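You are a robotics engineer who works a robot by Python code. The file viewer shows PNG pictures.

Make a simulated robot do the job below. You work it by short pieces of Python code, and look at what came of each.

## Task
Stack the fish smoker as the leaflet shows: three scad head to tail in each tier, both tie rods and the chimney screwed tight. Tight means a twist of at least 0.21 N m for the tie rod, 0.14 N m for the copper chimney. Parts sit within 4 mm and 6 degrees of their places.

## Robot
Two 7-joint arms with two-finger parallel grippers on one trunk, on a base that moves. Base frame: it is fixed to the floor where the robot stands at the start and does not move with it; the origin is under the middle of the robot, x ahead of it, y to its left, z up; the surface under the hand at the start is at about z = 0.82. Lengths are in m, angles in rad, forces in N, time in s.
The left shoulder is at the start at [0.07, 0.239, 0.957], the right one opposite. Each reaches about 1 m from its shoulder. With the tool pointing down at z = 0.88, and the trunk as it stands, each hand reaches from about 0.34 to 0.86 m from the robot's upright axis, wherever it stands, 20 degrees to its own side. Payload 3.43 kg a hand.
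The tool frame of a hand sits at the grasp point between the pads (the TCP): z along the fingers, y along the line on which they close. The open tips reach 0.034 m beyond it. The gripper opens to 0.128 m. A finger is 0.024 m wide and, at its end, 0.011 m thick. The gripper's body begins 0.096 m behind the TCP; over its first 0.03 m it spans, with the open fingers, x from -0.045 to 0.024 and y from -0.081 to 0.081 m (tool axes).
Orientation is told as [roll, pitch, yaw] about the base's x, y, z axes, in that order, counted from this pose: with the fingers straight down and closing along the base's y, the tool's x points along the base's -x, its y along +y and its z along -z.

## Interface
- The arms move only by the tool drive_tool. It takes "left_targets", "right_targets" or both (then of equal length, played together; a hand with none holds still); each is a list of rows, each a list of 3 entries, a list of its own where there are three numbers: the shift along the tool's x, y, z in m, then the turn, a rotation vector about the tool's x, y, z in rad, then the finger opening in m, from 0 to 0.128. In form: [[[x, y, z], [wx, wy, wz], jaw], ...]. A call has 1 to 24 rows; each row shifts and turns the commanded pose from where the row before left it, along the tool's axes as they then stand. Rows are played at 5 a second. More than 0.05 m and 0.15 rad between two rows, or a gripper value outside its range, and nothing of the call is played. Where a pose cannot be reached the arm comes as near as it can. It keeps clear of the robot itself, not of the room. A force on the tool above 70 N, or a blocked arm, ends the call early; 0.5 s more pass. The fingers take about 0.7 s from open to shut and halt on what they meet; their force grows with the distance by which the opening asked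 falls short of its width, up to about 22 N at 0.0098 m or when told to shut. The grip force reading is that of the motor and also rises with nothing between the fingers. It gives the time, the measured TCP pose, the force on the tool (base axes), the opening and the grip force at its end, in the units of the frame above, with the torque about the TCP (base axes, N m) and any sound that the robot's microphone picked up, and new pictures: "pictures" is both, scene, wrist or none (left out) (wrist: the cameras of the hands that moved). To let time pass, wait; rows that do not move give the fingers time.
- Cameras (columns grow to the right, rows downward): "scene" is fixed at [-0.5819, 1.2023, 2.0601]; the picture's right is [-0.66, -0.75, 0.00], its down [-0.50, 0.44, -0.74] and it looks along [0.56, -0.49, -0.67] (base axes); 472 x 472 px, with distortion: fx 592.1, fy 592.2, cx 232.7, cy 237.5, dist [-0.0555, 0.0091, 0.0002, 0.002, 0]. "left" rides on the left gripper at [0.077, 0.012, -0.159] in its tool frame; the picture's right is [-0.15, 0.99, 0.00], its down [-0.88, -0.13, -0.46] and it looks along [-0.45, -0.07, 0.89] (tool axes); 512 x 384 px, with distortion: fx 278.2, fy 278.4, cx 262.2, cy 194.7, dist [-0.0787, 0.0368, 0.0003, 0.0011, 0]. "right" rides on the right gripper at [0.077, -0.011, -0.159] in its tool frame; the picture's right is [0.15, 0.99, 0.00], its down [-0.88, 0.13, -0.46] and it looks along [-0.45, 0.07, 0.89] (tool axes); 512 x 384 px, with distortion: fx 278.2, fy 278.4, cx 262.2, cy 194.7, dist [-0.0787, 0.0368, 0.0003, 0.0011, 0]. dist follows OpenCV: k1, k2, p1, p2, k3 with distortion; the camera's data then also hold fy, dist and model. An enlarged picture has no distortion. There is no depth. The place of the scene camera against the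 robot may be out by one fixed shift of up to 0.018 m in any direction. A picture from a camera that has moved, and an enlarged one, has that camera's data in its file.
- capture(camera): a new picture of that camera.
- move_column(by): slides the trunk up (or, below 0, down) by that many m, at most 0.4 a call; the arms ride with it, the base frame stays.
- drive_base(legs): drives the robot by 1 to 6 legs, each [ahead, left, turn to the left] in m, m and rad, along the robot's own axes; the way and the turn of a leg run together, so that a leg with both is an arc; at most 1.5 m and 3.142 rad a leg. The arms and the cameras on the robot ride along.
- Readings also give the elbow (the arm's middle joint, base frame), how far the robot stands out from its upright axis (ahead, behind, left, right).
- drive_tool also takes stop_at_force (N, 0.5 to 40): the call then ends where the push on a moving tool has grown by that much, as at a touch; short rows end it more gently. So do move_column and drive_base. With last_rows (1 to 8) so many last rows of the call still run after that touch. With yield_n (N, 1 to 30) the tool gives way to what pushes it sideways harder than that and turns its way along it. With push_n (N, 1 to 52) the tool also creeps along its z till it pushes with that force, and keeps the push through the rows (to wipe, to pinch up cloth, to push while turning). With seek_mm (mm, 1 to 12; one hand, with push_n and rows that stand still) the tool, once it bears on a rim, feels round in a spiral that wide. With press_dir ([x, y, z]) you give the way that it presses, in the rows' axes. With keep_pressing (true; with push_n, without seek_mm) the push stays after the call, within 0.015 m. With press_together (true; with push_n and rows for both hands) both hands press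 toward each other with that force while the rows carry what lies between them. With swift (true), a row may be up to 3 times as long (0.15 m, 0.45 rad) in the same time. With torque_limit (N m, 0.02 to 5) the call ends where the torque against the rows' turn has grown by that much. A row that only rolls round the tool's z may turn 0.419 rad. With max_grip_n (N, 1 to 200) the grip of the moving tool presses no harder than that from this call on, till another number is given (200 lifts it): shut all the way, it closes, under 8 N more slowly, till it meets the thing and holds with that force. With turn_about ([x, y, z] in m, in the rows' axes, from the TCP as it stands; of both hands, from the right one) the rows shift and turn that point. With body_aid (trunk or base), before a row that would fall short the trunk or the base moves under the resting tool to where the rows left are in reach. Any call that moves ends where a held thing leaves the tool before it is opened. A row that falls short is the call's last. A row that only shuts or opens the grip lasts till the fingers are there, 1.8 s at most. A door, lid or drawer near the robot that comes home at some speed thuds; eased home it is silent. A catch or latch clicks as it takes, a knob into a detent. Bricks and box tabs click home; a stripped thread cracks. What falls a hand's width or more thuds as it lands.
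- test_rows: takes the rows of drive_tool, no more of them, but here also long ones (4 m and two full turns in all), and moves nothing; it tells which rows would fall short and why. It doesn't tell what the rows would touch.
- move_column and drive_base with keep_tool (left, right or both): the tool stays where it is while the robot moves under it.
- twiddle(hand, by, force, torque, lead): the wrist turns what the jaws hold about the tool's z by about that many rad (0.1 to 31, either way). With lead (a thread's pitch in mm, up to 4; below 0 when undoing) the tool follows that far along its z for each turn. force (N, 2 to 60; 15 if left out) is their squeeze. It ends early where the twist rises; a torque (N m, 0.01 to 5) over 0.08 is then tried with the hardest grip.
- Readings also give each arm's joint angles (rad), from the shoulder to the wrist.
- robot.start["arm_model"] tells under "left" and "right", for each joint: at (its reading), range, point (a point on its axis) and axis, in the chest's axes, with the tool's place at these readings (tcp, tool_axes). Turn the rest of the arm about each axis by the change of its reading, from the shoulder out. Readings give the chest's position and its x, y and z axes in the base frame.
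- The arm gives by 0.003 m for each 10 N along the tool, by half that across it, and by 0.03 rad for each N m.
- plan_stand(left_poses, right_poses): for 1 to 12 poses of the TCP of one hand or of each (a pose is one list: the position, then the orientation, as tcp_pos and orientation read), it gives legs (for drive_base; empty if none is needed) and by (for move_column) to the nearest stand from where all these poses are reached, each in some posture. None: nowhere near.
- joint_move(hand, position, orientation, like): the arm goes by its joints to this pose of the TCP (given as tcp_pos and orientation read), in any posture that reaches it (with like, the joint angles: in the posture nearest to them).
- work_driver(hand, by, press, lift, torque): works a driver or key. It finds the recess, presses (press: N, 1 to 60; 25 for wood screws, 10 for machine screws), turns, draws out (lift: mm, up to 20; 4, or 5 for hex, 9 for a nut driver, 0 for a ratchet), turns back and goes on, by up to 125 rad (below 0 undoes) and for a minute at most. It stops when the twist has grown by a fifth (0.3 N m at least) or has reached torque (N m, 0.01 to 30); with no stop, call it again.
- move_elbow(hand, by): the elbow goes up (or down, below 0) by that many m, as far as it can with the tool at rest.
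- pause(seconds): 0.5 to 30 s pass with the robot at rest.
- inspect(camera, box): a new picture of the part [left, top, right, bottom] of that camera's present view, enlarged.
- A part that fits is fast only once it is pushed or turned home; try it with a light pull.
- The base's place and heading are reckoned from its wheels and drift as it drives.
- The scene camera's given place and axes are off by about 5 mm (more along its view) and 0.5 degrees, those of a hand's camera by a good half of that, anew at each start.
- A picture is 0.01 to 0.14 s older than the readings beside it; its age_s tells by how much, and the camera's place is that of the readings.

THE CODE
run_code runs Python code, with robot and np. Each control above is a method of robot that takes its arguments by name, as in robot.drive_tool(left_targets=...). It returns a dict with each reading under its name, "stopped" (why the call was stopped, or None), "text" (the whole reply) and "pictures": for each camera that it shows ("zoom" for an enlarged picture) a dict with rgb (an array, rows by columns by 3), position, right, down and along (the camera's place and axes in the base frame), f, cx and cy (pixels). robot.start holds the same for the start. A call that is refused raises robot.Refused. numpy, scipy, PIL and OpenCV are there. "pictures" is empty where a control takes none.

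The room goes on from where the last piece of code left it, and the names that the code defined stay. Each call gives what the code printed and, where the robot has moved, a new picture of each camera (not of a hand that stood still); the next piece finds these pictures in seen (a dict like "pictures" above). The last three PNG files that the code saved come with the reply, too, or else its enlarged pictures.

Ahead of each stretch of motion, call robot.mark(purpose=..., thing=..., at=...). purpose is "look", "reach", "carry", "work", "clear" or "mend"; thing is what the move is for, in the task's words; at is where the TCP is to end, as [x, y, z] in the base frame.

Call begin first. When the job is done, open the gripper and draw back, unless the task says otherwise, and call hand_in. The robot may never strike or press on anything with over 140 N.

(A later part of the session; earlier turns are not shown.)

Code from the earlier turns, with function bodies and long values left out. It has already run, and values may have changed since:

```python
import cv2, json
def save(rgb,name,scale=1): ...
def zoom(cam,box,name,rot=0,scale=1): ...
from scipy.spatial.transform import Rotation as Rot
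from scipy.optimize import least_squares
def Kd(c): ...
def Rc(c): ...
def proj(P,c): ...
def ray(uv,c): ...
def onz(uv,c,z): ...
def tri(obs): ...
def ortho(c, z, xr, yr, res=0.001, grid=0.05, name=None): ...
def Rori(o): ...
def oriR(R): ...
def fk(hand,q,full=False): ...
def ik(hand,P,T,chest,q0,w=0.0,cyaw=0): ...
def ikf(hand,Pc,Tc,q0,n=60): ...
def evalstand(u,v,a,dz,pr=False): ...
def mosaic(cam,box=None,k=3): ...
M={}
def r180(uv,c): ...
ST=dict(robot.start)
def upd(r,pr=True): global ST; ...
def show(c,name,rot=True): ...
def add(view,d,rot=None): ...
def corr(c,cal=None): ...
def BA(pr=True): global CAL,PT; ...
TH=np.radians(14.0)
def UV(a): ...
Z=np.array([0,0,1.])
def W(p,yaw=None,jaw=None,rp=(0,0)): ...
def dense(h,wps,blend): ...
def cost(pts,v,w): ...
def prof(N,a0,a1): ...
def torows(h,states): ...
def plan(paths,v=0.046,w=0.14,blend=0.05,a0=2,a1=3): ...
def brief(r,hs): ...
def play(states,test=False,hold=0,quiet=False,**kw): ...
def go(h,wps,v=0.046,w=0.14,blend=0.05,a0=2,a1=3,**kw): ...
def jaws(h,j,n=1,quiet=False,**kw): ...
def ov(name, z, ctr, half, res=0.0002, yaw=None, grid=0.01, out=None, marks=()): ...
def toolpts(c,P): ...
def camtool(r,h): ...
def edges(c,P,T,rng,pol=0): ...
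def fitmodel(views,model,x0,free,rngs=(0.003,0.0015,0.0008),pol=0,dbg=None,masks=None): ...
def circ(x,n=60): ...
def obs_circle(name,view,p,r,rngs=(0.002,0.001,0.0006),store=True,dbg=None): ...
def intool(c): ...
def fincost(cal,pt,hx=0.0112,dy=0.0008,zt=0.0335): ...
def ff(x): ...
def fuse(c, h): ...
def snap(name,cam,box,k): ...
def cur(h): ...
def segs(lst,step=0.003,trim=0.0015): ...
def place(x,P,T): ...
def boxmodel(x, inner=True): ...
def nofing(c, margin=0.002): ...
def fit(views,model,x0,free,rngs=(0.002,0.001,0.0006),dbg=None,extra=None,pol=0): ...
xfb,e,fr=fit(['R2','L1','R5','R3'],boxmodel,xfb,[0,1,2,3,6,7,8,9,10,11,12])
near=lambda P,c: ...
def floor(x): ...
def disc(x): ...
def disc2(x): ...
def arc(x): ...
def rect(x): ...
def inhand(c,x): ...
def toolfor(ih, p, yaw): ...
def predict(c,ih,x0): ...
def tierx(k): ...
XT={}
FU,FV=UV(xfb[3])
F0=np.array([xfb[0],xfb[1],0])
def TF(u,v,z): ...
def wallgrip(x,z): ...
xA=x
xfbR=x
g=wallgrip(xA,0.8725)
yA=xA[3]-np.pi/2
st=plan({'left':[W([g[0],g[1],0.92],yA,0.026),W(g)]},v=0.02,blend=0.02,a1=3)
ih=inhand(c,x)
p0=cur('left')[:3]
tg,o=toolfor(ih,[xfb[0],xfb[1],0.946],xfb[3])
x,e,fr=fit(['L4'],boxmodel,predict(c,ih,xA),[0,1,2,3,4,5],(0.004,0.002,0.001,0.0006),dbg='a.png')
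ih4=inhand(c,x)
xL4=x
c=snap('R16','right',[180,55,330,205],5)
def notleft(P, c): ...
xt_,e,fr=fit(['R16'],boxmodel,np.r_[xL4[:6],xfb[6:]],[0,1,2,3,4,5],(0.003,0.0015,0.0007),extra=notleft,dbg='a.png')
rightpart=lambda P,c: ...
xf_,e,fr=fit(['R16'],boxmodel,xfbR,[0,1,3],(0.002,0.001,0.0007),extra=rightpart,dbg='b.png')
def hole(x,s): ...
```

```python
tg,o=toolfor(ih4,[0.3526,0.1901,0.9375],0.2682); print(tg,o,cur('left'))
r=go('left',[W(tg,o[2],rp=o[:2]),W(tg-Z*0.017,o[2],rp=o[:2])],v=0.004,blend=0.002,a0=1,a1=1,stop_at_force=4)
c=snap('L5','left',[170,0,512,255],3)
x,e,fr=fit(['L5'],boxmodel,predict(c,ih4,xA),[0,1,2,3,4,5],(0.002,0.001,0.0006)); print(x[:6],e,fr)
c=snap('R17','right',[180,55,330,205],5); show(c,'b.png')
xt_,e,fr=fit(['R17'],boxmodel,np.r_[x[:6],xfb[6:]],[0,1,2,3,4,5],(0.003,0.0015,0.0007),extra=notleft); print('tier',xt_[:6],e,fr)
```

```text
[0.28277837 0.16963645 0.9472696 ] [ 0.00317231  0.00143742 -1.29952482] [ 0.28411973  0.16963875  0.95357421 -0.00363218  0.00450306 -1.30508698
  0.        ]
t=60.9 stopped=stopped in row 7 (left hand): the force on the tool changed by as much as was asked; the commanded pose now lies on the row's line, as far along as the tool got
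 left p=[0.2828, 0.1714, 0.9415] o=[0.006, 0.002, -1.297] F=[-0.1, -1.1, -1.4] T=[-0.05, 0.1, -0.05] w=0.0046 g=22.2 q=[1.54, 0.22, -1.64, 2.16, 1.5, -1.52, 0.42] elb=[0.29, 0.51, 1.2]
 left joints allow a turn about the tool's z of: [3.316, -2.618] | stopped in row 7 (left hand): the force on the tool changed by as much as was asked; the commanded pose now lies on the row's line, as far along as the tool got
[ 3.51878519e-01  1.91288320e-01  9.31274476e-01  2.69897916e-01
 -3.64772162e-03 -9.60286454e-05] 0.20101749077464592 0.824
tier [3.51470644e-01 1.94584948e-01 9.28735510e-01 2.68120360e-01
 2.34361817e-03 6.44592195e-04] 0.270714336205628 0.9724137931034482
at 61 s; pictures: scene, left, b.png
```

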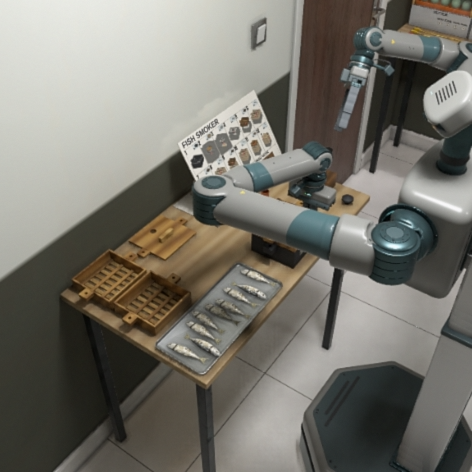

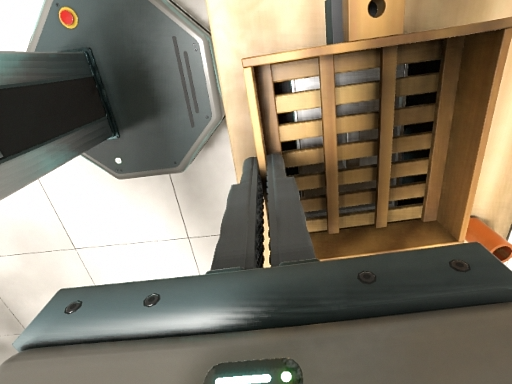

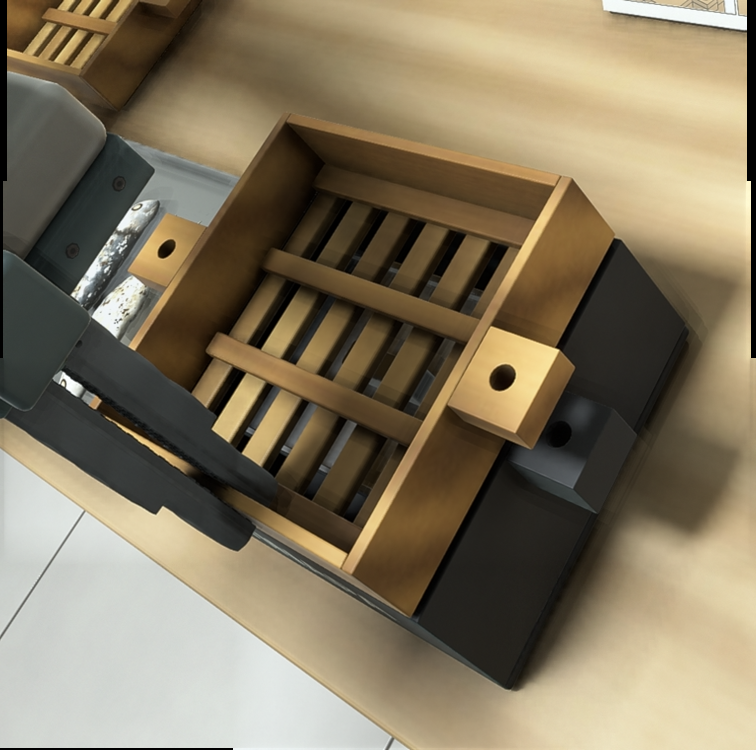

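```python
xL5=x; ih5=inhand(M['L5'],x)
print(M['R17']['position']-M['R15']['position'], Rot.from_matrix(Rc(M['R17']).T@Rc(M['R15'])).as_rotvec())
def rightcam(name,ref='R15'):
    c=M[name]; 
    for a in ['position','right','down','along','tcp','R']: c[a]=M[ref][a]
    return c
def fbside(x):
    # right lug and the bottom corner lines of the firebox
    hu,hv,hs,lw,le,hr,wl=x[6:13]
    P,T=segs([((-lw,-le,0),(lw,-le,0),10),((-lw,-hv-0.008,0),(-lw,-le,0),8),((lw,-hv-0.018,0),(lw,-le,0),5),((-hu,-hv,-0.004),(-hu,-hv,-0.06),12),((hu,-hv,-0.004),(hu,-hv,-0.06),12)])
    p,t=circ(np.array([0,-hs,0,hr]),20); return place(x,np.r_[P,p],np.r_[T,t])
for v in ['R15','R16','R17']:
    x,e,fr=fit([v],fbside,xfbR,[0,1],(0.002,0.001,0.0006)); print(v,x[:2],e,fr)
for z in [0.9285,0.9295,0.9305]:
    x0=np.r_[xL5[:2],z,xL5[3],0,0,xfb[6:]]
    x,e,fr=fit(['R17'],boxmodel,x0,[0,1,3,4,5],(0.003,0.0015,0.0007),extra=notleft); print(z,x[:6].round(4),round(e,2),fr)
x,e,fr=fit(['R17','L5'],boxmodel,np.r_[xL5[:6],xfb[6:]],[0,1,2,3,4,5],(0.003,0.0015,0.0007),extra=lambda P,c: notleft(P,c) if c['cam']=='right' else np.ones(len(P),bool)); print('both',x[:6].round(4),e,fr)
save(np.ascontiguousarray(np.rot90(robot.inspect(camera='right',box=[195,60,280,160])['pictures']['zoom']['rgb'],2)),'a.png',2)
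save(np.ascontiguousarray(np.rot90(robot.inspect(camera='left',box=[235,0,400,124])['pictures']['zoom']['rgb'],2)),'b.png',2)
```

```text
[ 7.86082792e-05 -3.55305209e-04 -2.99128260e-04] [ 0.00087667  0.0006617  -0.00123205]
R15 [0.35278445 0.18915423] 0.23560598683403827 0.9848484848484849
R16 [0.35279974 0.18913449] 0.2167817190070271 0.9850746268656716
R17 [0.35287548 0.18955201] 0.24225613298904553 0.9848484848484849
0.9285 [ 3.527e-01  1.905e-01  9.285e-01  2.685e-01  3.200e-03 -8.000e-04] 0.26 1.0
0.9295 [3.526e-01 1.895e-01 9.295e-01 2.685e-01 8.000e-04 1.100e-03] 0.26 0.9746192893401016
0.9305 [ 0.3525  0.1884  0.9305  0.2689 -0.0018  0.0021] 0.25 0.9791666666666666
both [ 3.515e-01  1.914e-01  9.315e-01  2.651e-01 -9.100e-03 -5.000e-04] 0.5412675917311478 0.7419354838709677
at 61 s; pictures: a.png, b.png
```

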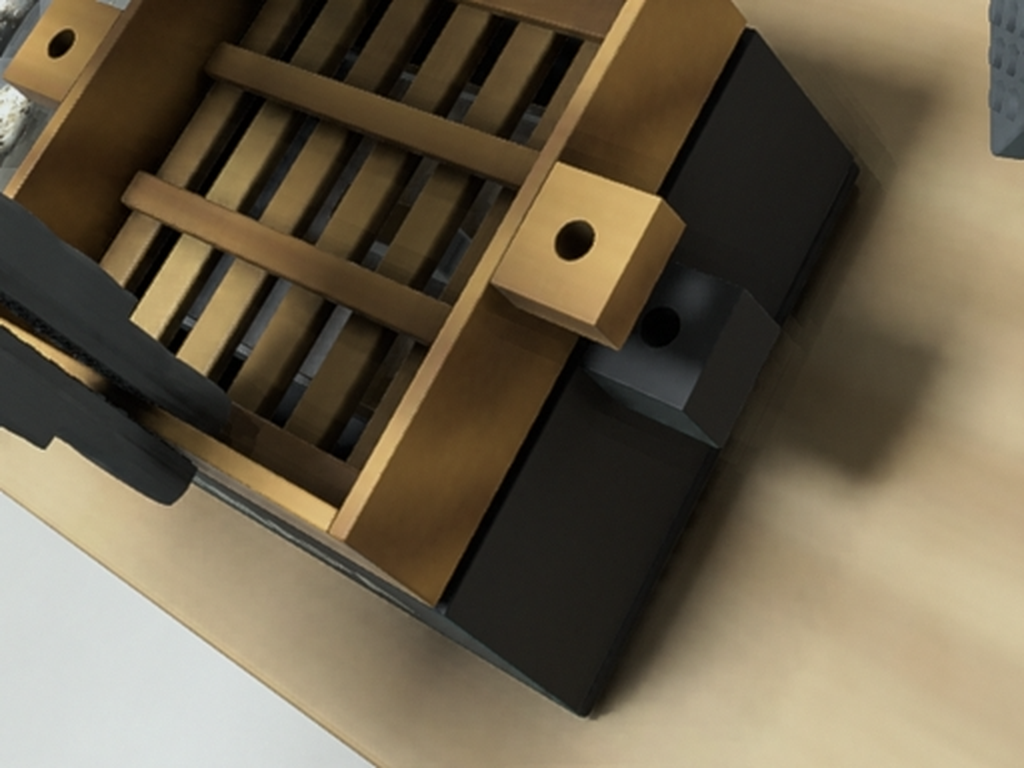

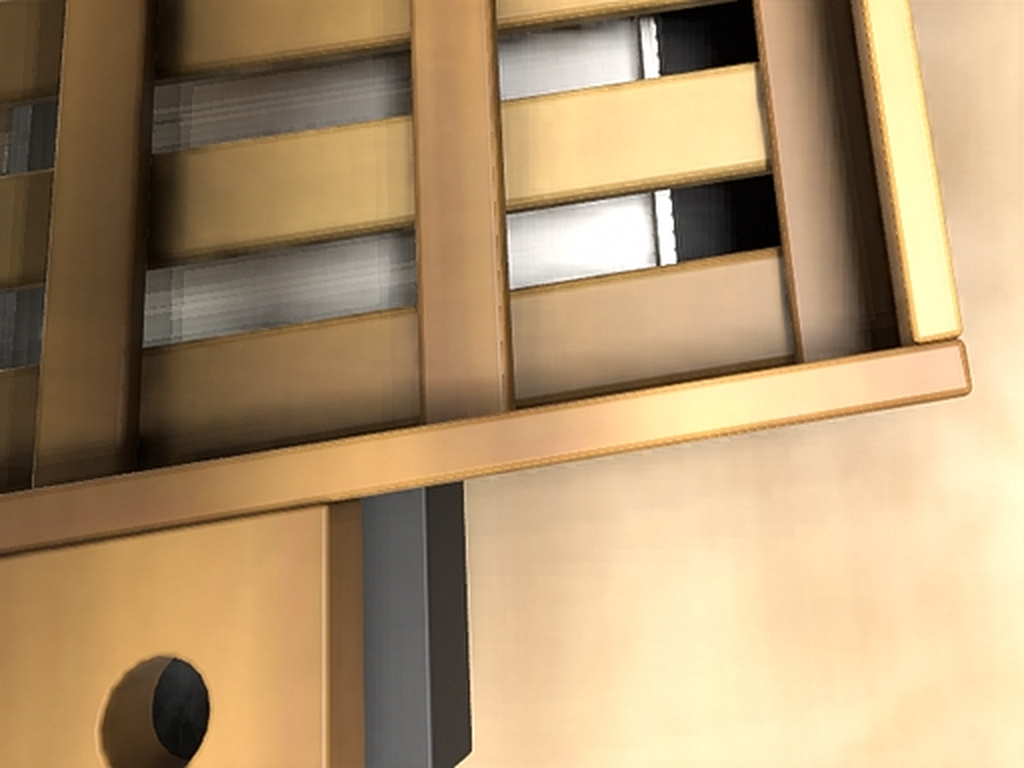

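```python
def slats(x):
    # x[6]=pitch, x[7]=half width ; edges of the 7 slats within the three lanes
    L=[]
    for i in range(-3,4):
        for s in (1,-1):
            for u0 in (-0.042,0,0.042): L.append(((u0-0.010,i*x[6]+s*x[7],0),(u0+0.010,i*x[6]+s*x[7],0),3))
    return place(x,*segs(L))
xs,e,fr=fit(['R1','L2','L0'],slats,np.r_[XT['A'][:2],0.829,XT['A'][3],0,0,0.0215,0.006],[2,6,7],(0.0015,0.001,0.0006)); print(xs.round(4),e,fr)
def divs(x):
    L=[((s*uu,-0.06,0),(s*uu,0.06,0),12) for s in (1,-1) for uu in (x[6]-x[7],x[6]+x[7],x[8])]
    return place(x,*segs(L))
xd,e,fr=fit(['R1','L2','L0'],divs,np.r_[XT['A'][:2],0.834,XT['A'][3],0,0,0.021,0.0045,0.0585],[2,6,7,8],(0.001,0.0006)); print(xd.round(4),e,fr)
a=ov('L2',xs[2],xA,(0.08,0.085),0.0002,xA[3],grid=0.005); b=ov('L4',xL4[2]-(0.8624-xs[2]),xL4,(0.08,0.085),0.0002,xL4[3],grid=0.005); save(np.hstack([a,b]),'a.png')
```

```text
[0.4675 0.4183 0.8253 0.2458 0.     0.     0.0217 0.0059] 0.3272090042318918 0.8975155279503105
[0.4675 0.4183 0.831  0.2458 0.     0.     0.0211 0.0045 0.0585] 0.22363139397461448 0.9316770186335404
at 61 s; pictures: a.png
```

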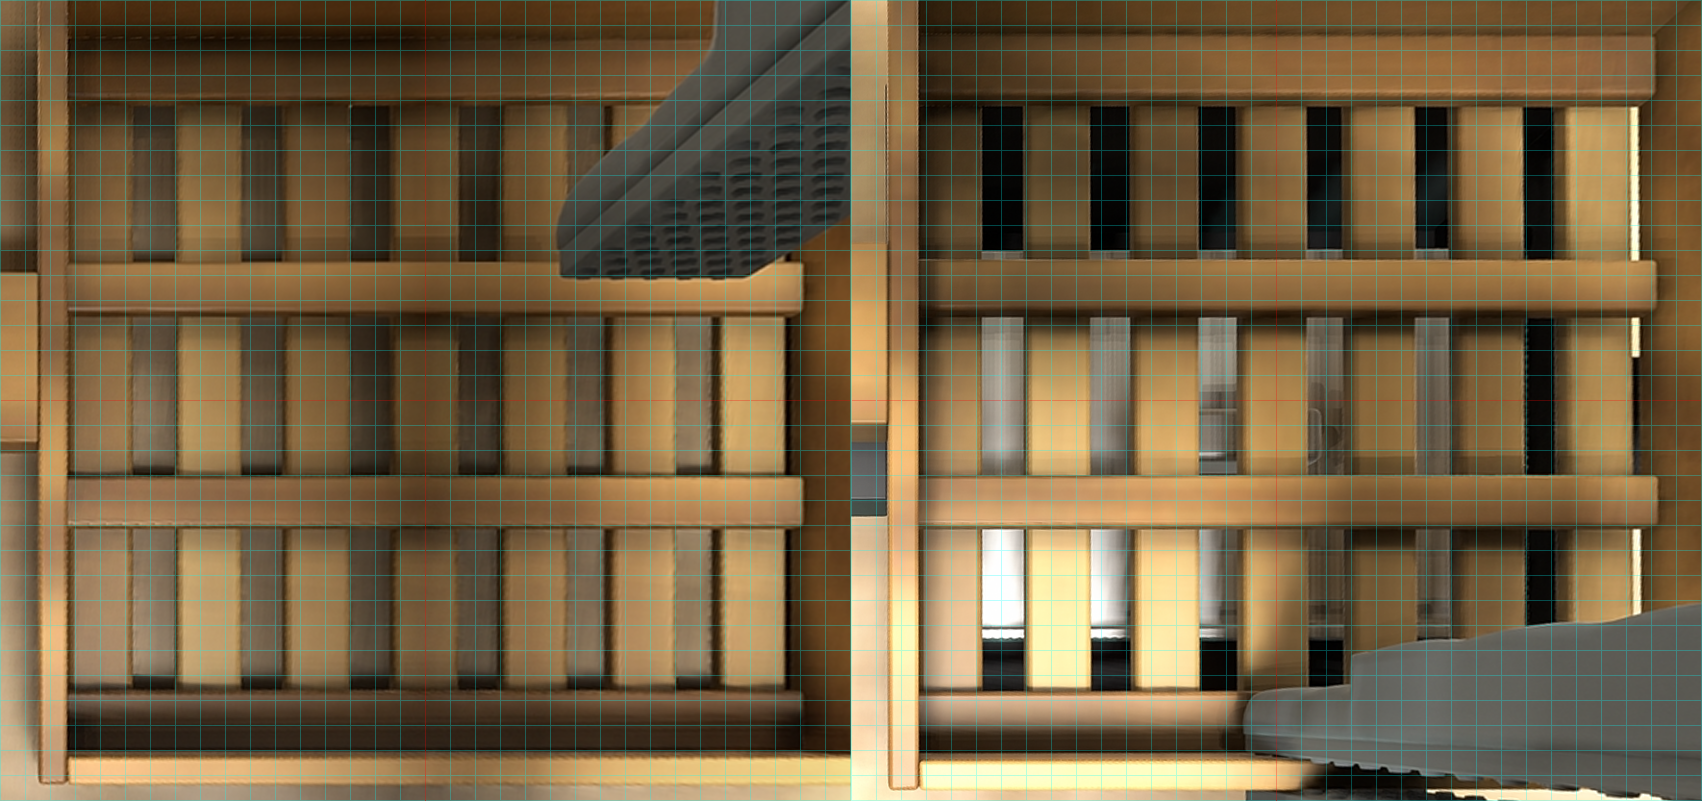

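```python
s=cur('left'); p=s[:3]-FV*0.0012+FU*0.0004
r=go('left',[W(p,s[5]-0.001,rp=s[3:5]),W(p-Z*0.007,s[5]-0.001,rp=s[3:5])],v=0.002,blend=0.0005,a0=1,a1=1,stop_at_force=6)
c=snap('L6','left',[170,0,512,255],3)
x,e,fr=fit(['L6'],boxmodel,predict(c,ih5,xA),[0,1,2,3,4,5],(0.002,0.001,0.0006)); print(x[:6],e,fr)
save(np.ascontiguousarray(np.rot90(robot.inspect(camera='right',box=[195,60,280,160])['pictures']['zoom']['rgb'],2)),'a.png',2)
```

```text
t=62.6 stopped=stopped in row 5 (left hand): the force on the tool changed by as much as was asked; the commanded pose now lies on the row's line, as far along as the tool got
 left p=[0.2828, 0.1687, 0.9373] o=[0.004, 0.002, -1.295] F=[-0.5, -0.7, -0.6] T=[-0.05, 0.14, -0.02] w=0.0046 g=22.0 q=[1.54, 0.21, -1.65, 2.16, 1.49, -1.52, 0.42] elb=[0.29, 0.51, 1.2]
 left joints allow a turn about the tool's z of: [3.316, -2.618] | stopped in row 5 (left hand): the force on the tool changed by as much as was asked; the commanded pose now lies on the row's line, as far along as the tool got
[ 3.52112841e-01  1.90141613e-01  9.27598808e-01  2.73076821e-01
 -3.78570169e-03  7.45218347e-04] 0.19235354836847154 0.8467741935483871
at 63 s; pictures: scene, a.png
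```

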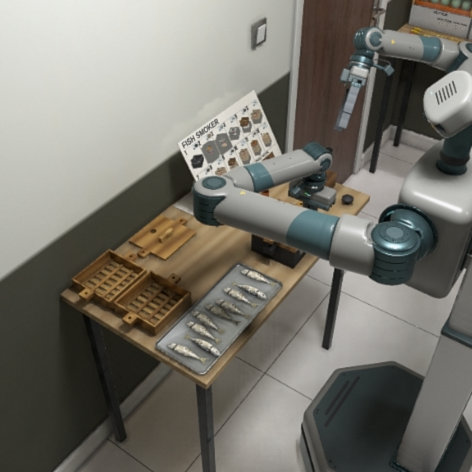

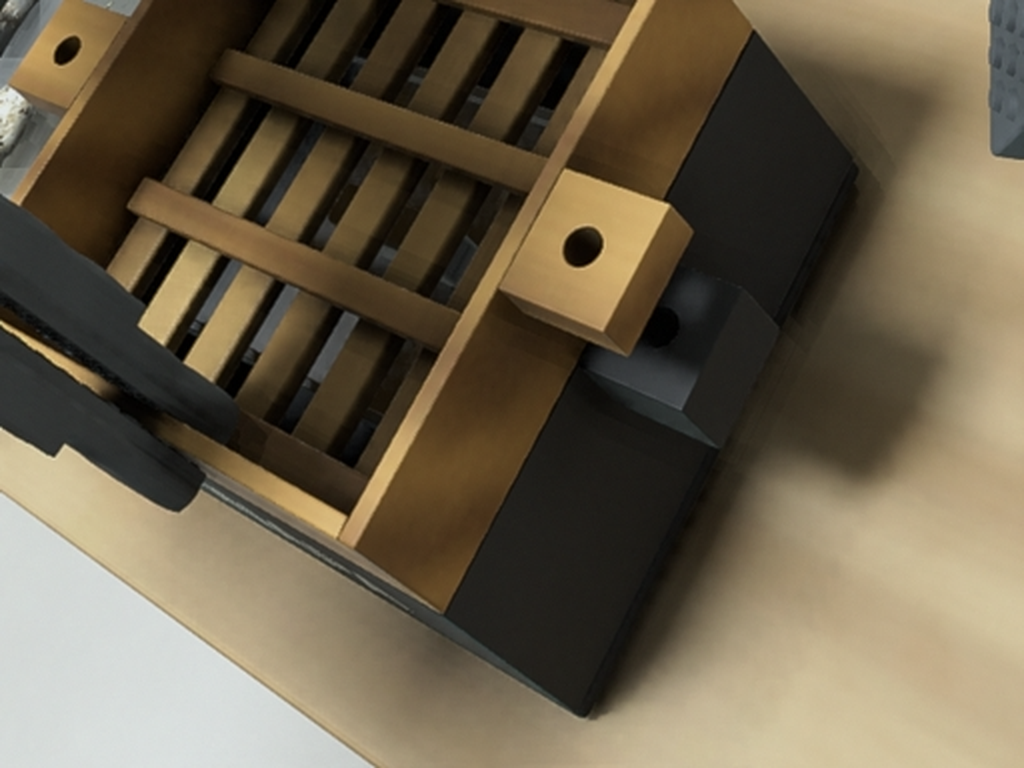

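```python
xT1=x.copy()
hu,hv,H=0.075,0.0773,0.181
P3=[(-hu,hv,H),(hu,hv,H),(hu,-hv,H),(-hu,-hv,H),(-hu,hv,0),(-hu,-hv,0),(hu,-hv,0),(0,0.0922,H),(0,-0.0922,H),(0,-0.0922,H-0.037),(0,-0.0922,H-0.074),(0,-0.0922,0.07),(-hu,-hv,0.07),(-hu,hv,0.07)]
p2=[(222,288),(474,114),(851,184),(598,350),(247,599),(603,653),(839,505),(308,194),(755,275),(754,342),(753,408),(751,471),(601,541),(239,485)]
def dlt(P3,p2):
    A=[]
    for P,(a,b) in zip(P3,p2):
        X=np.r_[np.array(P)*10,1]; A+=[np.r_[X,0*X,-a/500*X],np.r_[0*X,X,-b/500*X]]
    Pm=np.linalg.svd(np.array(A))[2][-1].reshape(3,4)
    def pj(P): q=Pm@np.r_[np.array(P)*10,1]; return q[:2]/q[2]*500
    print('dlt err',np.round([np.linalg.norm(pj(P)-q) for P,q in zip(P3,p2)],1)); return pj
pj=dlt(P3,p2)
for nm,u0,sn,t1,t2 in [('far',0.042,(457,150),(773,190),(737,215)),('mid',0,(683,247),(370,209),(404,184)),('near',-0.042,(317,243),(631,286),(595,306))]:
    s=least_squares(lambda y:pj((u0,y[0],y[1]))-sn,[0,0.2]).x
    o=[least_squares(lambda y:pj((y[0],y[1],s[1]))-t,[0,0]).x for t in (t1,t2)]
    print(nm,'snout v,z',s.round(4),'tail u,v',np.round(o,4))
im=ov('L1',0.829,TF(0.0,0.36,0),(0.09,0.21),0.0003,TH,grid=0.01,out='a.png')
im=ov('L2',0.829,TF(0.0,0.25,0),(0.08,0.10),0.0002,TH,grid=0.01,out='b.png')
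```

```text
dlt err [1.5 1.7 1.9 1.6 2.8 2.2 0.3 0.4 1.7 1.3 1.8 2.4 1.7 0.9]
far snout v,z [0.0609 0.1862] tail u,v [[ 0.0552 -0.0593]
 [ 0.0334 -0.0599]]
mid snout v,z [-0.061   0.1894] tail u,v [[-0.0132  0.0584]
 [ 0.0082  0.0591]]
near snout v,z [0.0606 0.1883] tail u,v [[-0.0329 -0.0623]
 [-0.0518 -0.0604]]
at 63 s; pictures: a.png, b.png
```

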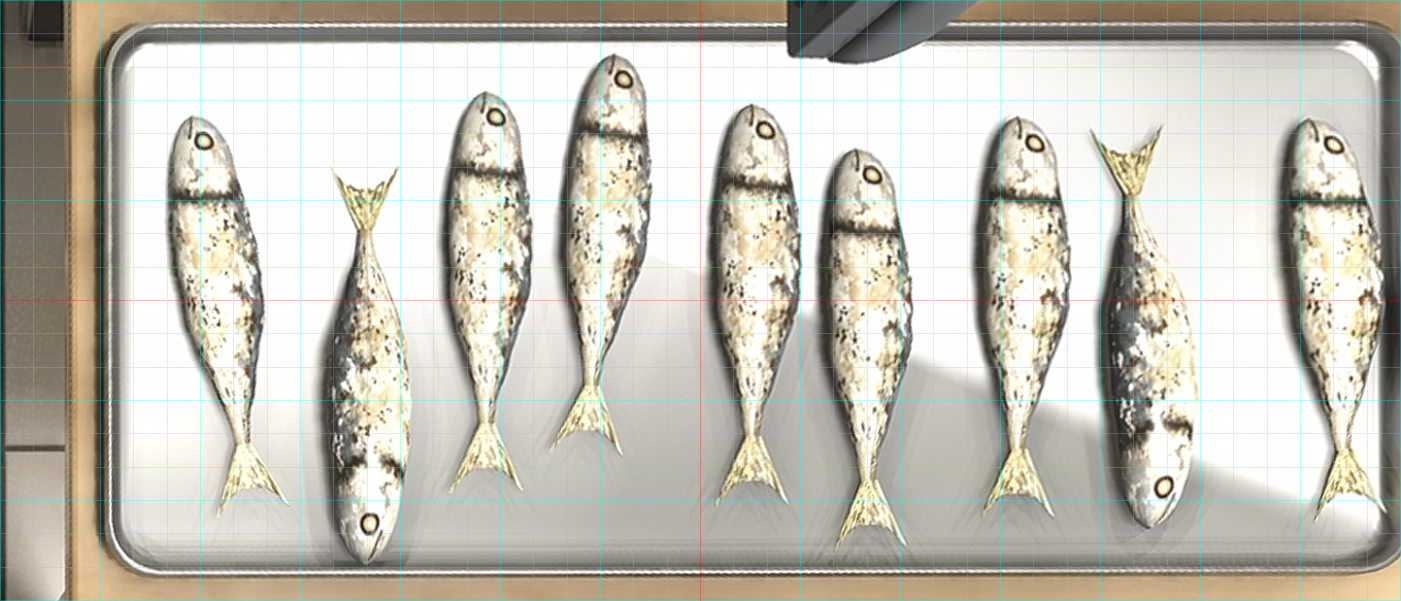

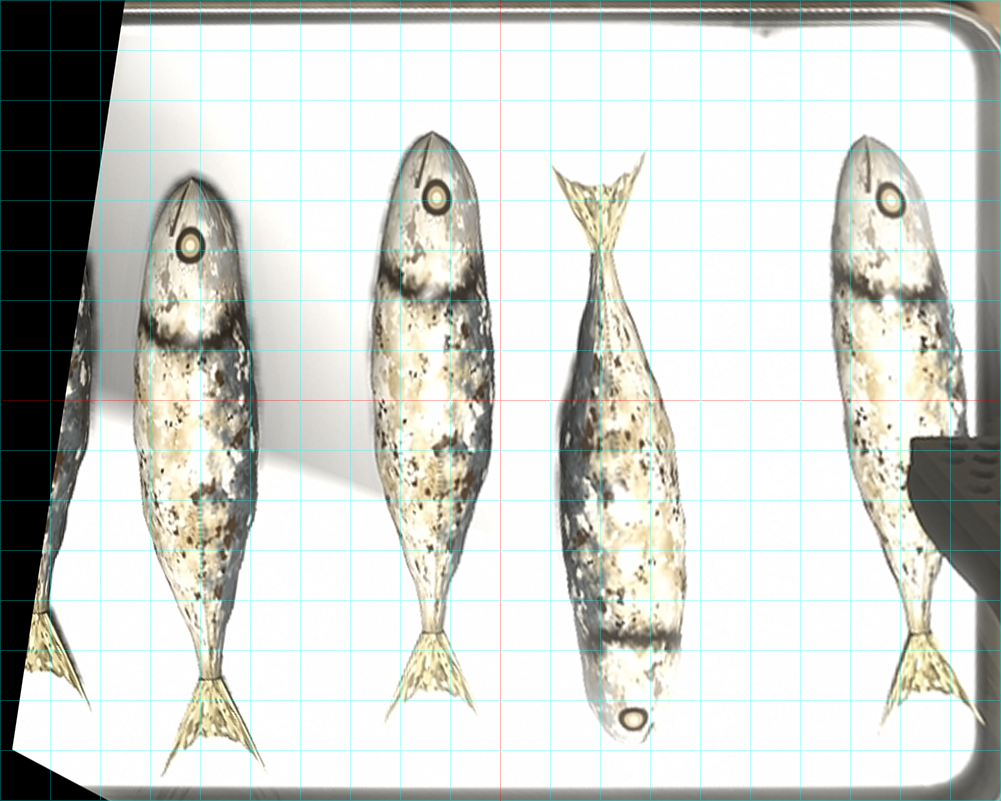

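```python
c=corr(intool(M['fin_rightb0']))
for q in [(396,128),(357,124),(355,119),(320,113),(280,122),(240,160),(210,218),(145,290),(55,292),(0,345)]:
    d=ray(np.array(q)/1.4,c); p=c['position']+d*(0.0115-c['position'][0])/d[0]; print(q,'thick',round(-p[1]-0.0735/2,4),'from tip',round(0.0335-p[2],4))
ims=[ov(v,z,TF(0.0,0.175,0),(0.085,0.035),0.0002,TH,grid=0.005) for v,z in [('R1',0.829),('L3',0.829),('L1',0.829),('R15',0.829)]]
save(np.hstack(ims),'a.png')
```

```text
(396, 128) thick 0.0016 from tip -0.0017
(357, 124) thick 0.0049 from tip -0.0013
(355, 119) thick 0.0053 from tip -0.0025
(320, 113) thick 0.0083 from tip -0.0028
(280, 122) thick 0.0109 from tip 0.001
(240, 160) thick 0.0118 from tip 0.0117
(210, 218) thick 0.011 from tip 0.0253
(145, 290) thick 0.0118 from tip 0.0405
(55, 292) thick 0.0172 from tip 0.0429
(0, 345) thick 0.0178 from tip 0.0525
at 63 s; pictures: a.png
```

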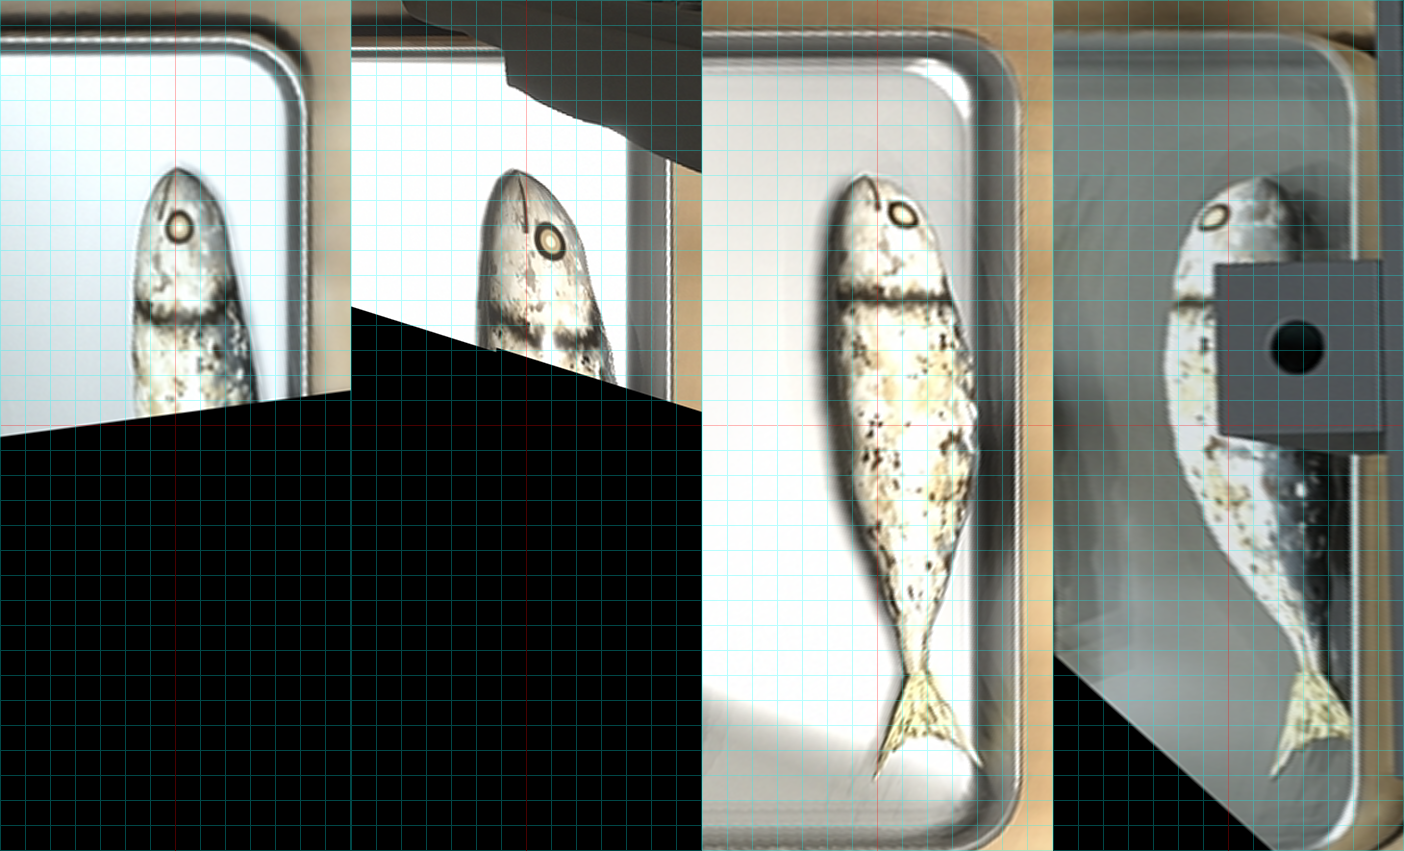

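```python
from scipy.optimize import minimize
from scipy.ndimage import gaussian_filter
def opx(px,ctr,hu,hv,res,z,yaw=TH):
    u,v=UV(yaw); p=np.array([ctr[0],ctr[1],z])+u*(hu-px[1]*res)+v*(hv-px[0]*res); return p
sd=np.array([0,0.003,0.0104,0.0204,0.0324,0.0484,0.0604,0.0724,0.0844,0.0944,0.1002,0.106,0.112,0.119]); wd=np.array([0.0005,0.0045,0.0085,0.010,0.0113,0.0124,0.012,0.0097,0.0058,0.0027,0.0022,0.005,0.008,0.0105])
sg=np.arange(0.0005,0.113,0.0005); tg_=np.linspace(-0.8,0.8,33); Sg,Tg=np.meshgrid(sg,tg_,indexing='ij'); Wg=np.interp(Sg,sd,wd)
def fishpts(x,k):
    h=k*Wg*np.sqrt(1-Tg**2)*(Sg<0.1005); L=np.stack([0.0603-Sg,Tg*Wg,h],-1).reshape(-1,3)
    R=Rot.from_euler('z',x[3]).as_matrix()@Rot.from_rotvec([x[4],x[5],0]).as_matrix(); return x[:3]+L@R.T
def gray(c):
    if 'g' not in c: c['g']=np.log(c['rgb'].astype(np.float32).mean(2)+25)
    return c['g']
def ftex(view,x,k,sm=1.0):
    gray(M[view]); c=corr(M[view]); uv=proj(fishpts(x,k),c).astype(np.float32); g=c['g']
    ok=((uv[:,0]>3)&(uv[:,1]>3)&(uv[:,0]<g.shape[1]-10)&(uv[:,1]<g.shape[0]-10)).reshape(Sg.shape)
    t=cv2.remap(g,uv[:,0].reshape(Sg.shape),uv[:,1].reshape(Sg.shape),cv2.INTER_LINEAR,borderMode=cv2.BORDER_REPLICATE)
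    return gaussian_filter(t,sm)-gaussian_filter(t,sm*2+4),ok
def ncc(a,b,m):
    a=a[m]-a[m].mean(); b=b[m]-b[m].mean(); return float((a*b).sum()/np.sqrt((a*a).sum()*(b*b).sum()+1e-12))
def fpose(sn,tb,z): d=sn-tb; d/=np.linalg.norm(d); c_=sn-d*0.0603; return np.r_[c_[:2],z,np.arctan2(d[1],d[0]),0,0]
ctr=TF(0,0.25,0); x6=fpose(opx((192,178),ctr,0.08,0.10,0.0002,0.829),opx((211,679),ctr,0.08,0.10,0.0002,0.829),0.829); print(x6)
cam=corr(M['L2'])['position']
def x6at(z): x=x6.copy(); x[:3]=cam+(x6[:3]-cam)*(z-cam[2])/(0.829-cam[2]); return x
for z in [0.826,0.8275,0.829,0.8305]:
    row=[]
    for k in [0.4,0.55,0.7,0.85]:
        a,_=ftex('L2',x6at(z),k); sc=[]
        for v in ['L1','R1','L0']:
            def f(y):
                x=x6at(z); x[:2]+=y*0.001; b,ok=ftex(v,x,k); return -ncc(a,b,ok)
            s=minimize(f,[0,0],method='Nelder-Mead',options=dict(initial_simplex=[[0,0],[1,0],[0,1]],xatol=0.03,fatol=1e-3)); sc+=[round(-s.fun,2),s.x.round(1).tolist()]
        print(z,k,sc)
```

```text
[0.2563535  0.48546953 0.829      0.28225208 0.         0.        ]
0.826 0.4 [np.float64(0.03), [0.6, -0.2], np.float64(0.73), [1.7, 1.0], np.float64(0.5), [2.8, -1.6]]
0.826 0.55 [np.float64(0.03), [-0.1, 0.2], np.float64(0.74), [1.6, 0.7], np.float64(0.53), [2.4, -1.3]]
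0.826 0.7 [np.float64(0.2), [4.3, 2.5], np.float64(0.75), [1.5, 0.4], np.float64(0.56), [1.9, -1.0]]
0.826 0.85 [np.float64(0.54), [2.7, -1.0], np.float64(0.77), [1.3, 0.1], np.float64(0.59), [1.5, -0.7]]
0.8275 0.4 [np.float64(0.04), [-0.8, 0.3], np.float64(0.74), [1.6, 0.6], np.float64(0.5), [2.3, -1.3]]
0.8275 0.55 [np.float64(0.46), [3.8, -1.4], np.float64(0.75), [1.5, 0.3], np.float64(0.53), [1.9, -1.0]]
0.8275 0.7 [np.float64(0.49), [2.8, -0.9], np.float64(0.76), [1.3, 0.0], np.float64(0.55), [1.5, -0.7]]
0.8275 0.85 [np.float64(0.54), [1.7, -0.4], np.float64(0.77), [1.1, -0.3], np.float64(0.58), [1.2, -0.4]]
0.829 0.4 [np.float64(0.42), [3.7, -1.3], np.float64(0.74), [1.4, 0.3], np.float64(0.5), [1.9, -0.9]]
0.829 0.55 [np.float64(0.46), [2.7, -0.8], np.float64(0.75), [1.3, -0.1], np.float64(0.52), [1.5, -0.7]]
0.829 0.7 [np.float64(0.5), [1.7, -0.3], np.float64(0.76), [1.2, -0.4], np.float64(0.54), [1.1, -0.3]]
0.829 0.85 [np.float64(0.54), [0.6, 0.2], np.float64(0.77), [1.0, -0.7], np.float64(0.57), [0.7, 0.0]]
0.8305 0.4 [np.float64(0.41), [2.7, -0.7], np.float64(0.73), [1.2, -0.1], np.float64(0.49), [1.5, -0.6]]
0.8305 0.55 [np.float64(0.45), [1.7, -0.2], np.float64(0.74), [1.1, -0.4], np.float64(0.51), [1.1, -0.3]]
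0.8305 0.7 [np.float64(0.49), [0.6, 0.3], np.float64(0.76), [1.0, -0.7], np.float64(0.53), [0.6, -0.0]]
0.8305 0.85 [np.float64(0.53), [-0.5, 0.8], np.float64(0.76), [0.8, -1.0], np.float64(0.56), [0.1, 0.4]]
at 63 s; pictures: none, as the robot has not moved
```

```python
def score(y,pr=False):
    z,k,pit=0.829+y[0]*0.001,y[1]/5,y[2]*0.02
    x0=x6at(z); x0[5]=pit; a,_=ftex('L2',x0,k); tot=0; o=[]
    for i,v in enumerate(['L1','R1','L0']):
        x=x0.copy(); x[:2]+=y[3+2*i:5+2*i]*0.001; b,ok=ftex(v,x,k); n=ncc(a,b,ok); tot+=n-0.02*(y[3+2*i:5+2*i]**2).sum(); o.append(round(n,2))
    if pr: print(z,k,pit,o,y[3:].round(1))
    return -tot
s=minimize(score,np.r_[0,4.5,0,0.3,0.2,1,-0.7,0.6,0],method='Powell',options=dict(xtol=0.02,ftol=1e-3)); score(s.x,True)
c=robot.inspect(camera='right',box=[275,105,365,190])['pictures']['zoom']; save(np.ascontiguousarray(np.rot90(c['rgb'],2)),'a.png',1.6)
c=robot.inspect(camera='scene',box=[160,290,240,370])['pictures']['zoom']; save(c['rgb'],'b.png',1.6)
```

```text
0.8269375528262384 1.282336834695743 -0.011975697707797581 [0.77, 0.76, 0.66] [-0.9  0.7  0.7 -0.9  0.1  0.2]
at 63 s; pictures: a.png, b.png
```

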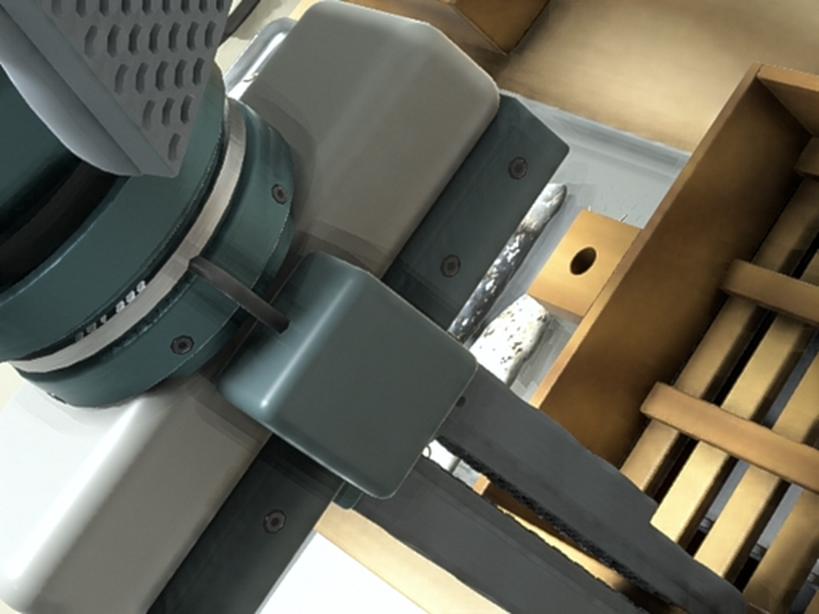

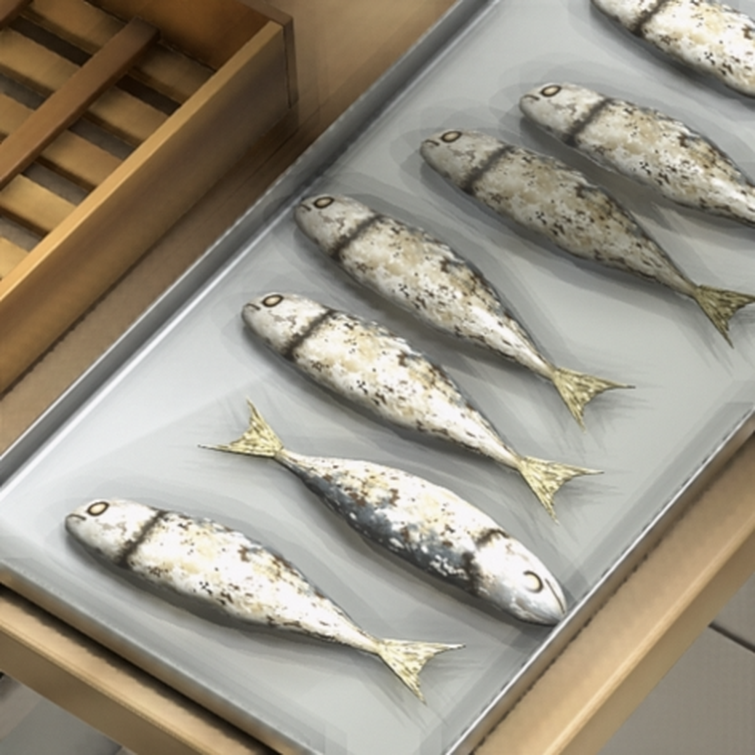

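```python
KF=1.28; ZF=0.827
xref=x6at(ZF); TEX={sm:ftex('L2',xref,KF,sm)[0] for sm in (1.0,2.5)}
def fishfit(views,x0,free=(0,1,3),mask=True):
    x=np.array(x0,float); free=list(free); sc=np.array([0.001,0.001,0.001,0.02,0.05,0.02])[free]
    for sm in (2.5,1.0):
        ms={}
        for v in views:
            c=corr(M[v]); m=np.ones(Sg.shape,bool)
            if mask and c['cam']!='scene':
                P=fishpts(x,KF).reshape(Sg.shape+(3,))[::4,::4]; mm=nofing(c,0.002)(P.reshape(-1,3),c).reshape(P.shape[:2])
                m=np.repeat(np.repeat(mm,4,0),4,1)[:Sg.shape[0],:Sg.shape[1]]
                m=cv2.erode(m.astype(np.uint8),np.ones((9,5),np.uint8),borderValue=1)>0
            ms[v]=m
        def f(y):
            xx=x.copy(); xx[free]+=y*sc; t=0; n=0
            for v in views:
                b,ok=ftex(v,xx,KF,sm); m=ok&ms[v]
                if m.sum()>300: t+=ncc(TEX[sm],b,m)*m.sum(); n+=m.sum()
            return -t/max(n,1)
        n=len(free); s=minimize(f,np.zeros(n),method='Nelder-Mead',options=dict(initial_simplex=np.r_[np.zeros((1,n)),np.eye(n)*(1.5 if sm>2 else 0.5)],xatol=0.02,fatol=1e-4)); x[free]+=s.x*sc
    return x,-s.fun
picks={1:((192,115),(243,442)),2:((366,563),(365,230)),3:((486,92),(487,424)),4:((615,55),(590,385)),5:((752,103),(753,435)),6:((856,148),(869,479)),7:((1017,116),(1018,449)),8:((1148,528),(1131,196)),9:((1308,118),(1344,450))}
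FISH={}; c1=corr(M['L1'])['position']
for i,(a,b) in picks.items():
    pp=[opx(q,TF(0,0.36,0),0.09,0.21,0.0003,0.829) for q in (a,b)]; pp=[c1+(p-c1)*(ZF-c1[2])/(p[2]-c1[2]) for p in pp]
    x0=fpose(pp[0],pp[1],ZF); x,sc=fishfit(['L1'],x0); s=''
    for v in ['L2','R1']:
        if v=='R1' or i>=6: x2,sc2=fishfit([v],x); s+=' %s %s %.1f %.2f'%(v,((x2-x)[:2]*1000).round(1),np.degrees(x2[3]-x[3]),sc2)
    FISH[i]=x; print(i,x[:2].round(4),round(np.degrees(x[3]),1),round(sc,2),s)
for i in (6,7,8,9): FISH[i]=fishfit(['L1','L2'],FISH[i])[0]
```

```text
1 [0.2185 0.6755] 22.8 0.81  R1 [ 1.8 -2.1] 0.4 0.68
2 [0.2149 0.6309] -165.9 0.9  R1 [ 2.2 -1.6] -1.2 0.46
3 [0.244  0.6004] 14.0 0.79  R1 [ 1.6 -1.8] 0.2 0.72
4 [0.2632 0.5698] 9.9 0.78  R1 [ 1.5 -1.9] 0.4 0.76
5 [0.2595 0.5219] 13.9 0.77  R1 [ 1.6 -1.8] 0.4 0.76
6 [0.2547 0.4863] 15.9 0.76  L2 [ 0.8 -0.8] 0.2 1.00 R1 [ 1.6 -1.7] 0.3 0.77
7 [0.275  0.4436] 13.8 0.72  L2 [ 0.7 -0.6] 0.2 0.94 R1 [ 1.6 -1.7] 0.4 0.75
8 [0.2817 0.4076] -162.7 0.79  L2 [ 0.6 -0.2] 0.2 0.78 R1 [ 1.9 -1.4] 0.2 0.43
9 [0.2975 0.3524] 19.9 0.64  L2 [ 0.7 -0.7] 0.6 0.75 R1 [ 1.6 -1.5] 0.3 0.72
at 63 s; pictures: none, as the robot has not moved
```

```python
def wrapto(a,ref): return a+2*np.pi*np.round((ref-a)/(2*np.pi))
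def fishgrip(x,z,ref,ds=0.012):
    d=np.array([np.cos(x[3]),np.sin(x[3]),0]); p=x[:3]+d*ds; p[2]=z
    y=x[3]+np.pi*np.round((ref-x[3])/np.pi); return p,y
def tofish(i,ref,ztop,jaw=0.031,name=None,lift_jaw=None):
    p0=cur('left')[:3]; g,y=fishgrip(FISH[i],0.886,ref); zs=ztop+0.034+0.03
    robot.mark(purpose='reach',thing='scad',at=[g[0],g[1],0.861])
    y0=cur('left')[5]
    r=go('left',[W([p0[0],p0[1],zs],y0,lift_jaw),W([g[0],g[1],zs-0.01 if ztop<0.94 else zs-0.03],y0+(y-y0)*0.88,jaw),W(g,y)],w=0.145,blend=[0.028,0.05],a0=2,a1=4)
    name=name or 'Lf%d'%i; c=snap(name,'left',[120,0,420,255],3)
    x,sc=fishfit([name],FISH[i]); print('fish',i,x[:4].round(4),'moved',((x-FISH[i])[:2]*1000).round(1),round(np.degrees(x[3]-FISH[i][3]),1),'ncc',round(sc,2)); FISH[i]=x
    return c
p0=cur('left')[:3]
robot.mark(purpose='clear',thing='first tier',at=[p0[0],p0[1],0.99])
r=jaws('left',0.022,quiet=True)
c=snap('L7','left',[170,0,512,255],3); xT1,e,fr=fit(['L7'],boxmodel,xT1,[0,1,2,3],(0.002,0.001,0.0006)); print('tier',xT1[:4],e,fr)
c=tofish(7,TH-np.pi,0.928); show(c,'a.png')
```

```text
tier [0.35250965 0.18972206 0.92779175 0.27211905] 0.19660954933592484 0.8767123287671232
t=66.8 stopped=None
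 left p=[0.2864, 0.4469, 0.886] o=[0.001, -0.002, -2.898] F=[0.2, 0.0, -0.3] T=[-0.01, -0.01, -0.03] w=0.0304 g=0.1 q=[1.44, 0.91, -1.66, 2.21, 1.39, -1.46, -1.82] elb=[0.1, 0.73, 1.17]
 left joints allow a turn about the tool's z of: [1.222, -4.887]
fish 7 [0.2759 0.442  0.827  0.2456] moved [ 0.4 -1.1] -0.1 ncc 0.94
at 67 s; pictures: scene, left, a.png
```

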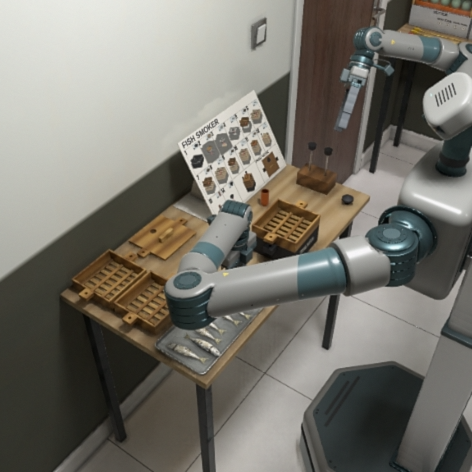

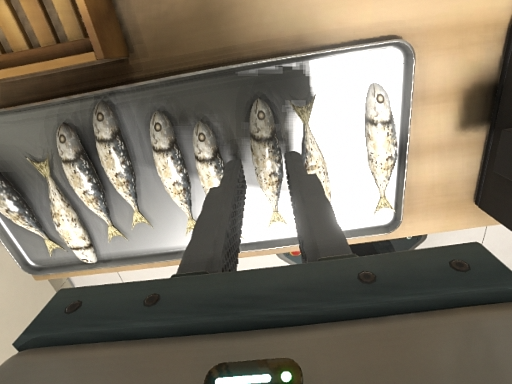

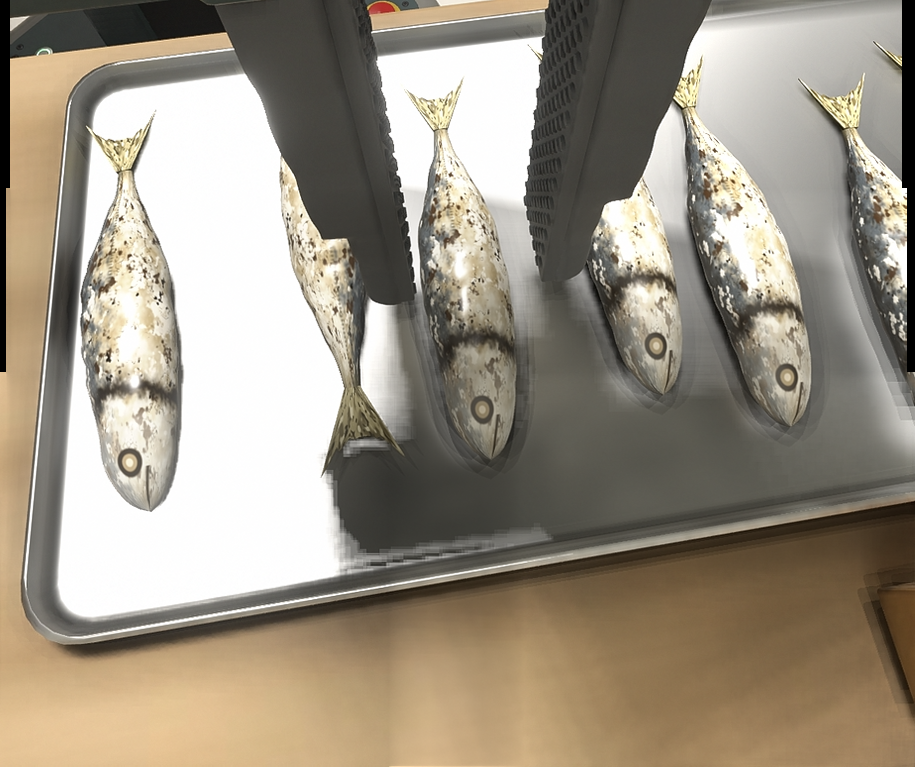

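```python
x,sc=fishfit(['L2','Lf7','L1'],FISH[7],free=(0,1,2,3,4,5)); print(x.round(4),sc)
for i in (5,6,9):
    x,sc=fishfit(['Lf7'],FISH[i]); print(i,((x-FISH[i])[:2]*1000).round(1),round(sc,2)); FISH[i]=x
cA,cB=corr(M['L2']),corr(M['Lf7'])
for n,a,b in [('snout7',(893,606),(494,460)),('eye7',(929,597),(482,409)),('tailbase7',(1163,562),(441,129)),('tip',(1196,531),(406,90)),('tip2',(1223,580),(463,78)),('snout9',(844,372),(151,511)),('tail8',(936,497),(352,388)),('tip8',(877,482),(323,476))]:
    p,e=tri([(r180(a,cA),cA),(r180(b,cB),cB)]); print(n,p.round(4),np.round(e,4))
ims=[ov('Lf7',z,TF(0.0,0.175,0),(0.085,0.035),0.0002,TH,grid=0.005) for z in (0.824,0.831)]+[ov('L2',z,TF(0.0,0.175,0),(0.085,0.035),0.0002,TH,grid=0.005) for z in (0.824,0.831)]
save(np.hstack(ims),'a.png')
```

```text
[0.2753 0.4428 0.8257 0.2399 0.0015 0.0047] 0.744081715742747
5 [ 0.8 -2. ] 0.92
6 [ 0.3 -1.1] 0.97
9 [ 0.5 -0.7] 0.7
snout7 [0.3351 0.4579 0.8297] [0.0001 0.0001]
eye7 [0.3221 0.4536 0.8277] [0.0001 0.0001]
tailbase7 [0.2385 0.4336 0.8292] [0.0007 0.0007]
tip [0.2244 0.421  0.8281] [0.0011 0.0011]
tip2 [0.2187 0.4381 0.8295] [0.0002 0.0002]
snout9 [0.3557 0.3771 0.8381] [0.0001 0.0001]
tail8 [0.3185 0.4177 0.8231] [0.0007 0.0007]
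tip8 [0.3455 0.4208 0.8557] [0.0009 0.0009]
at 67 s; pictures: a.png
```

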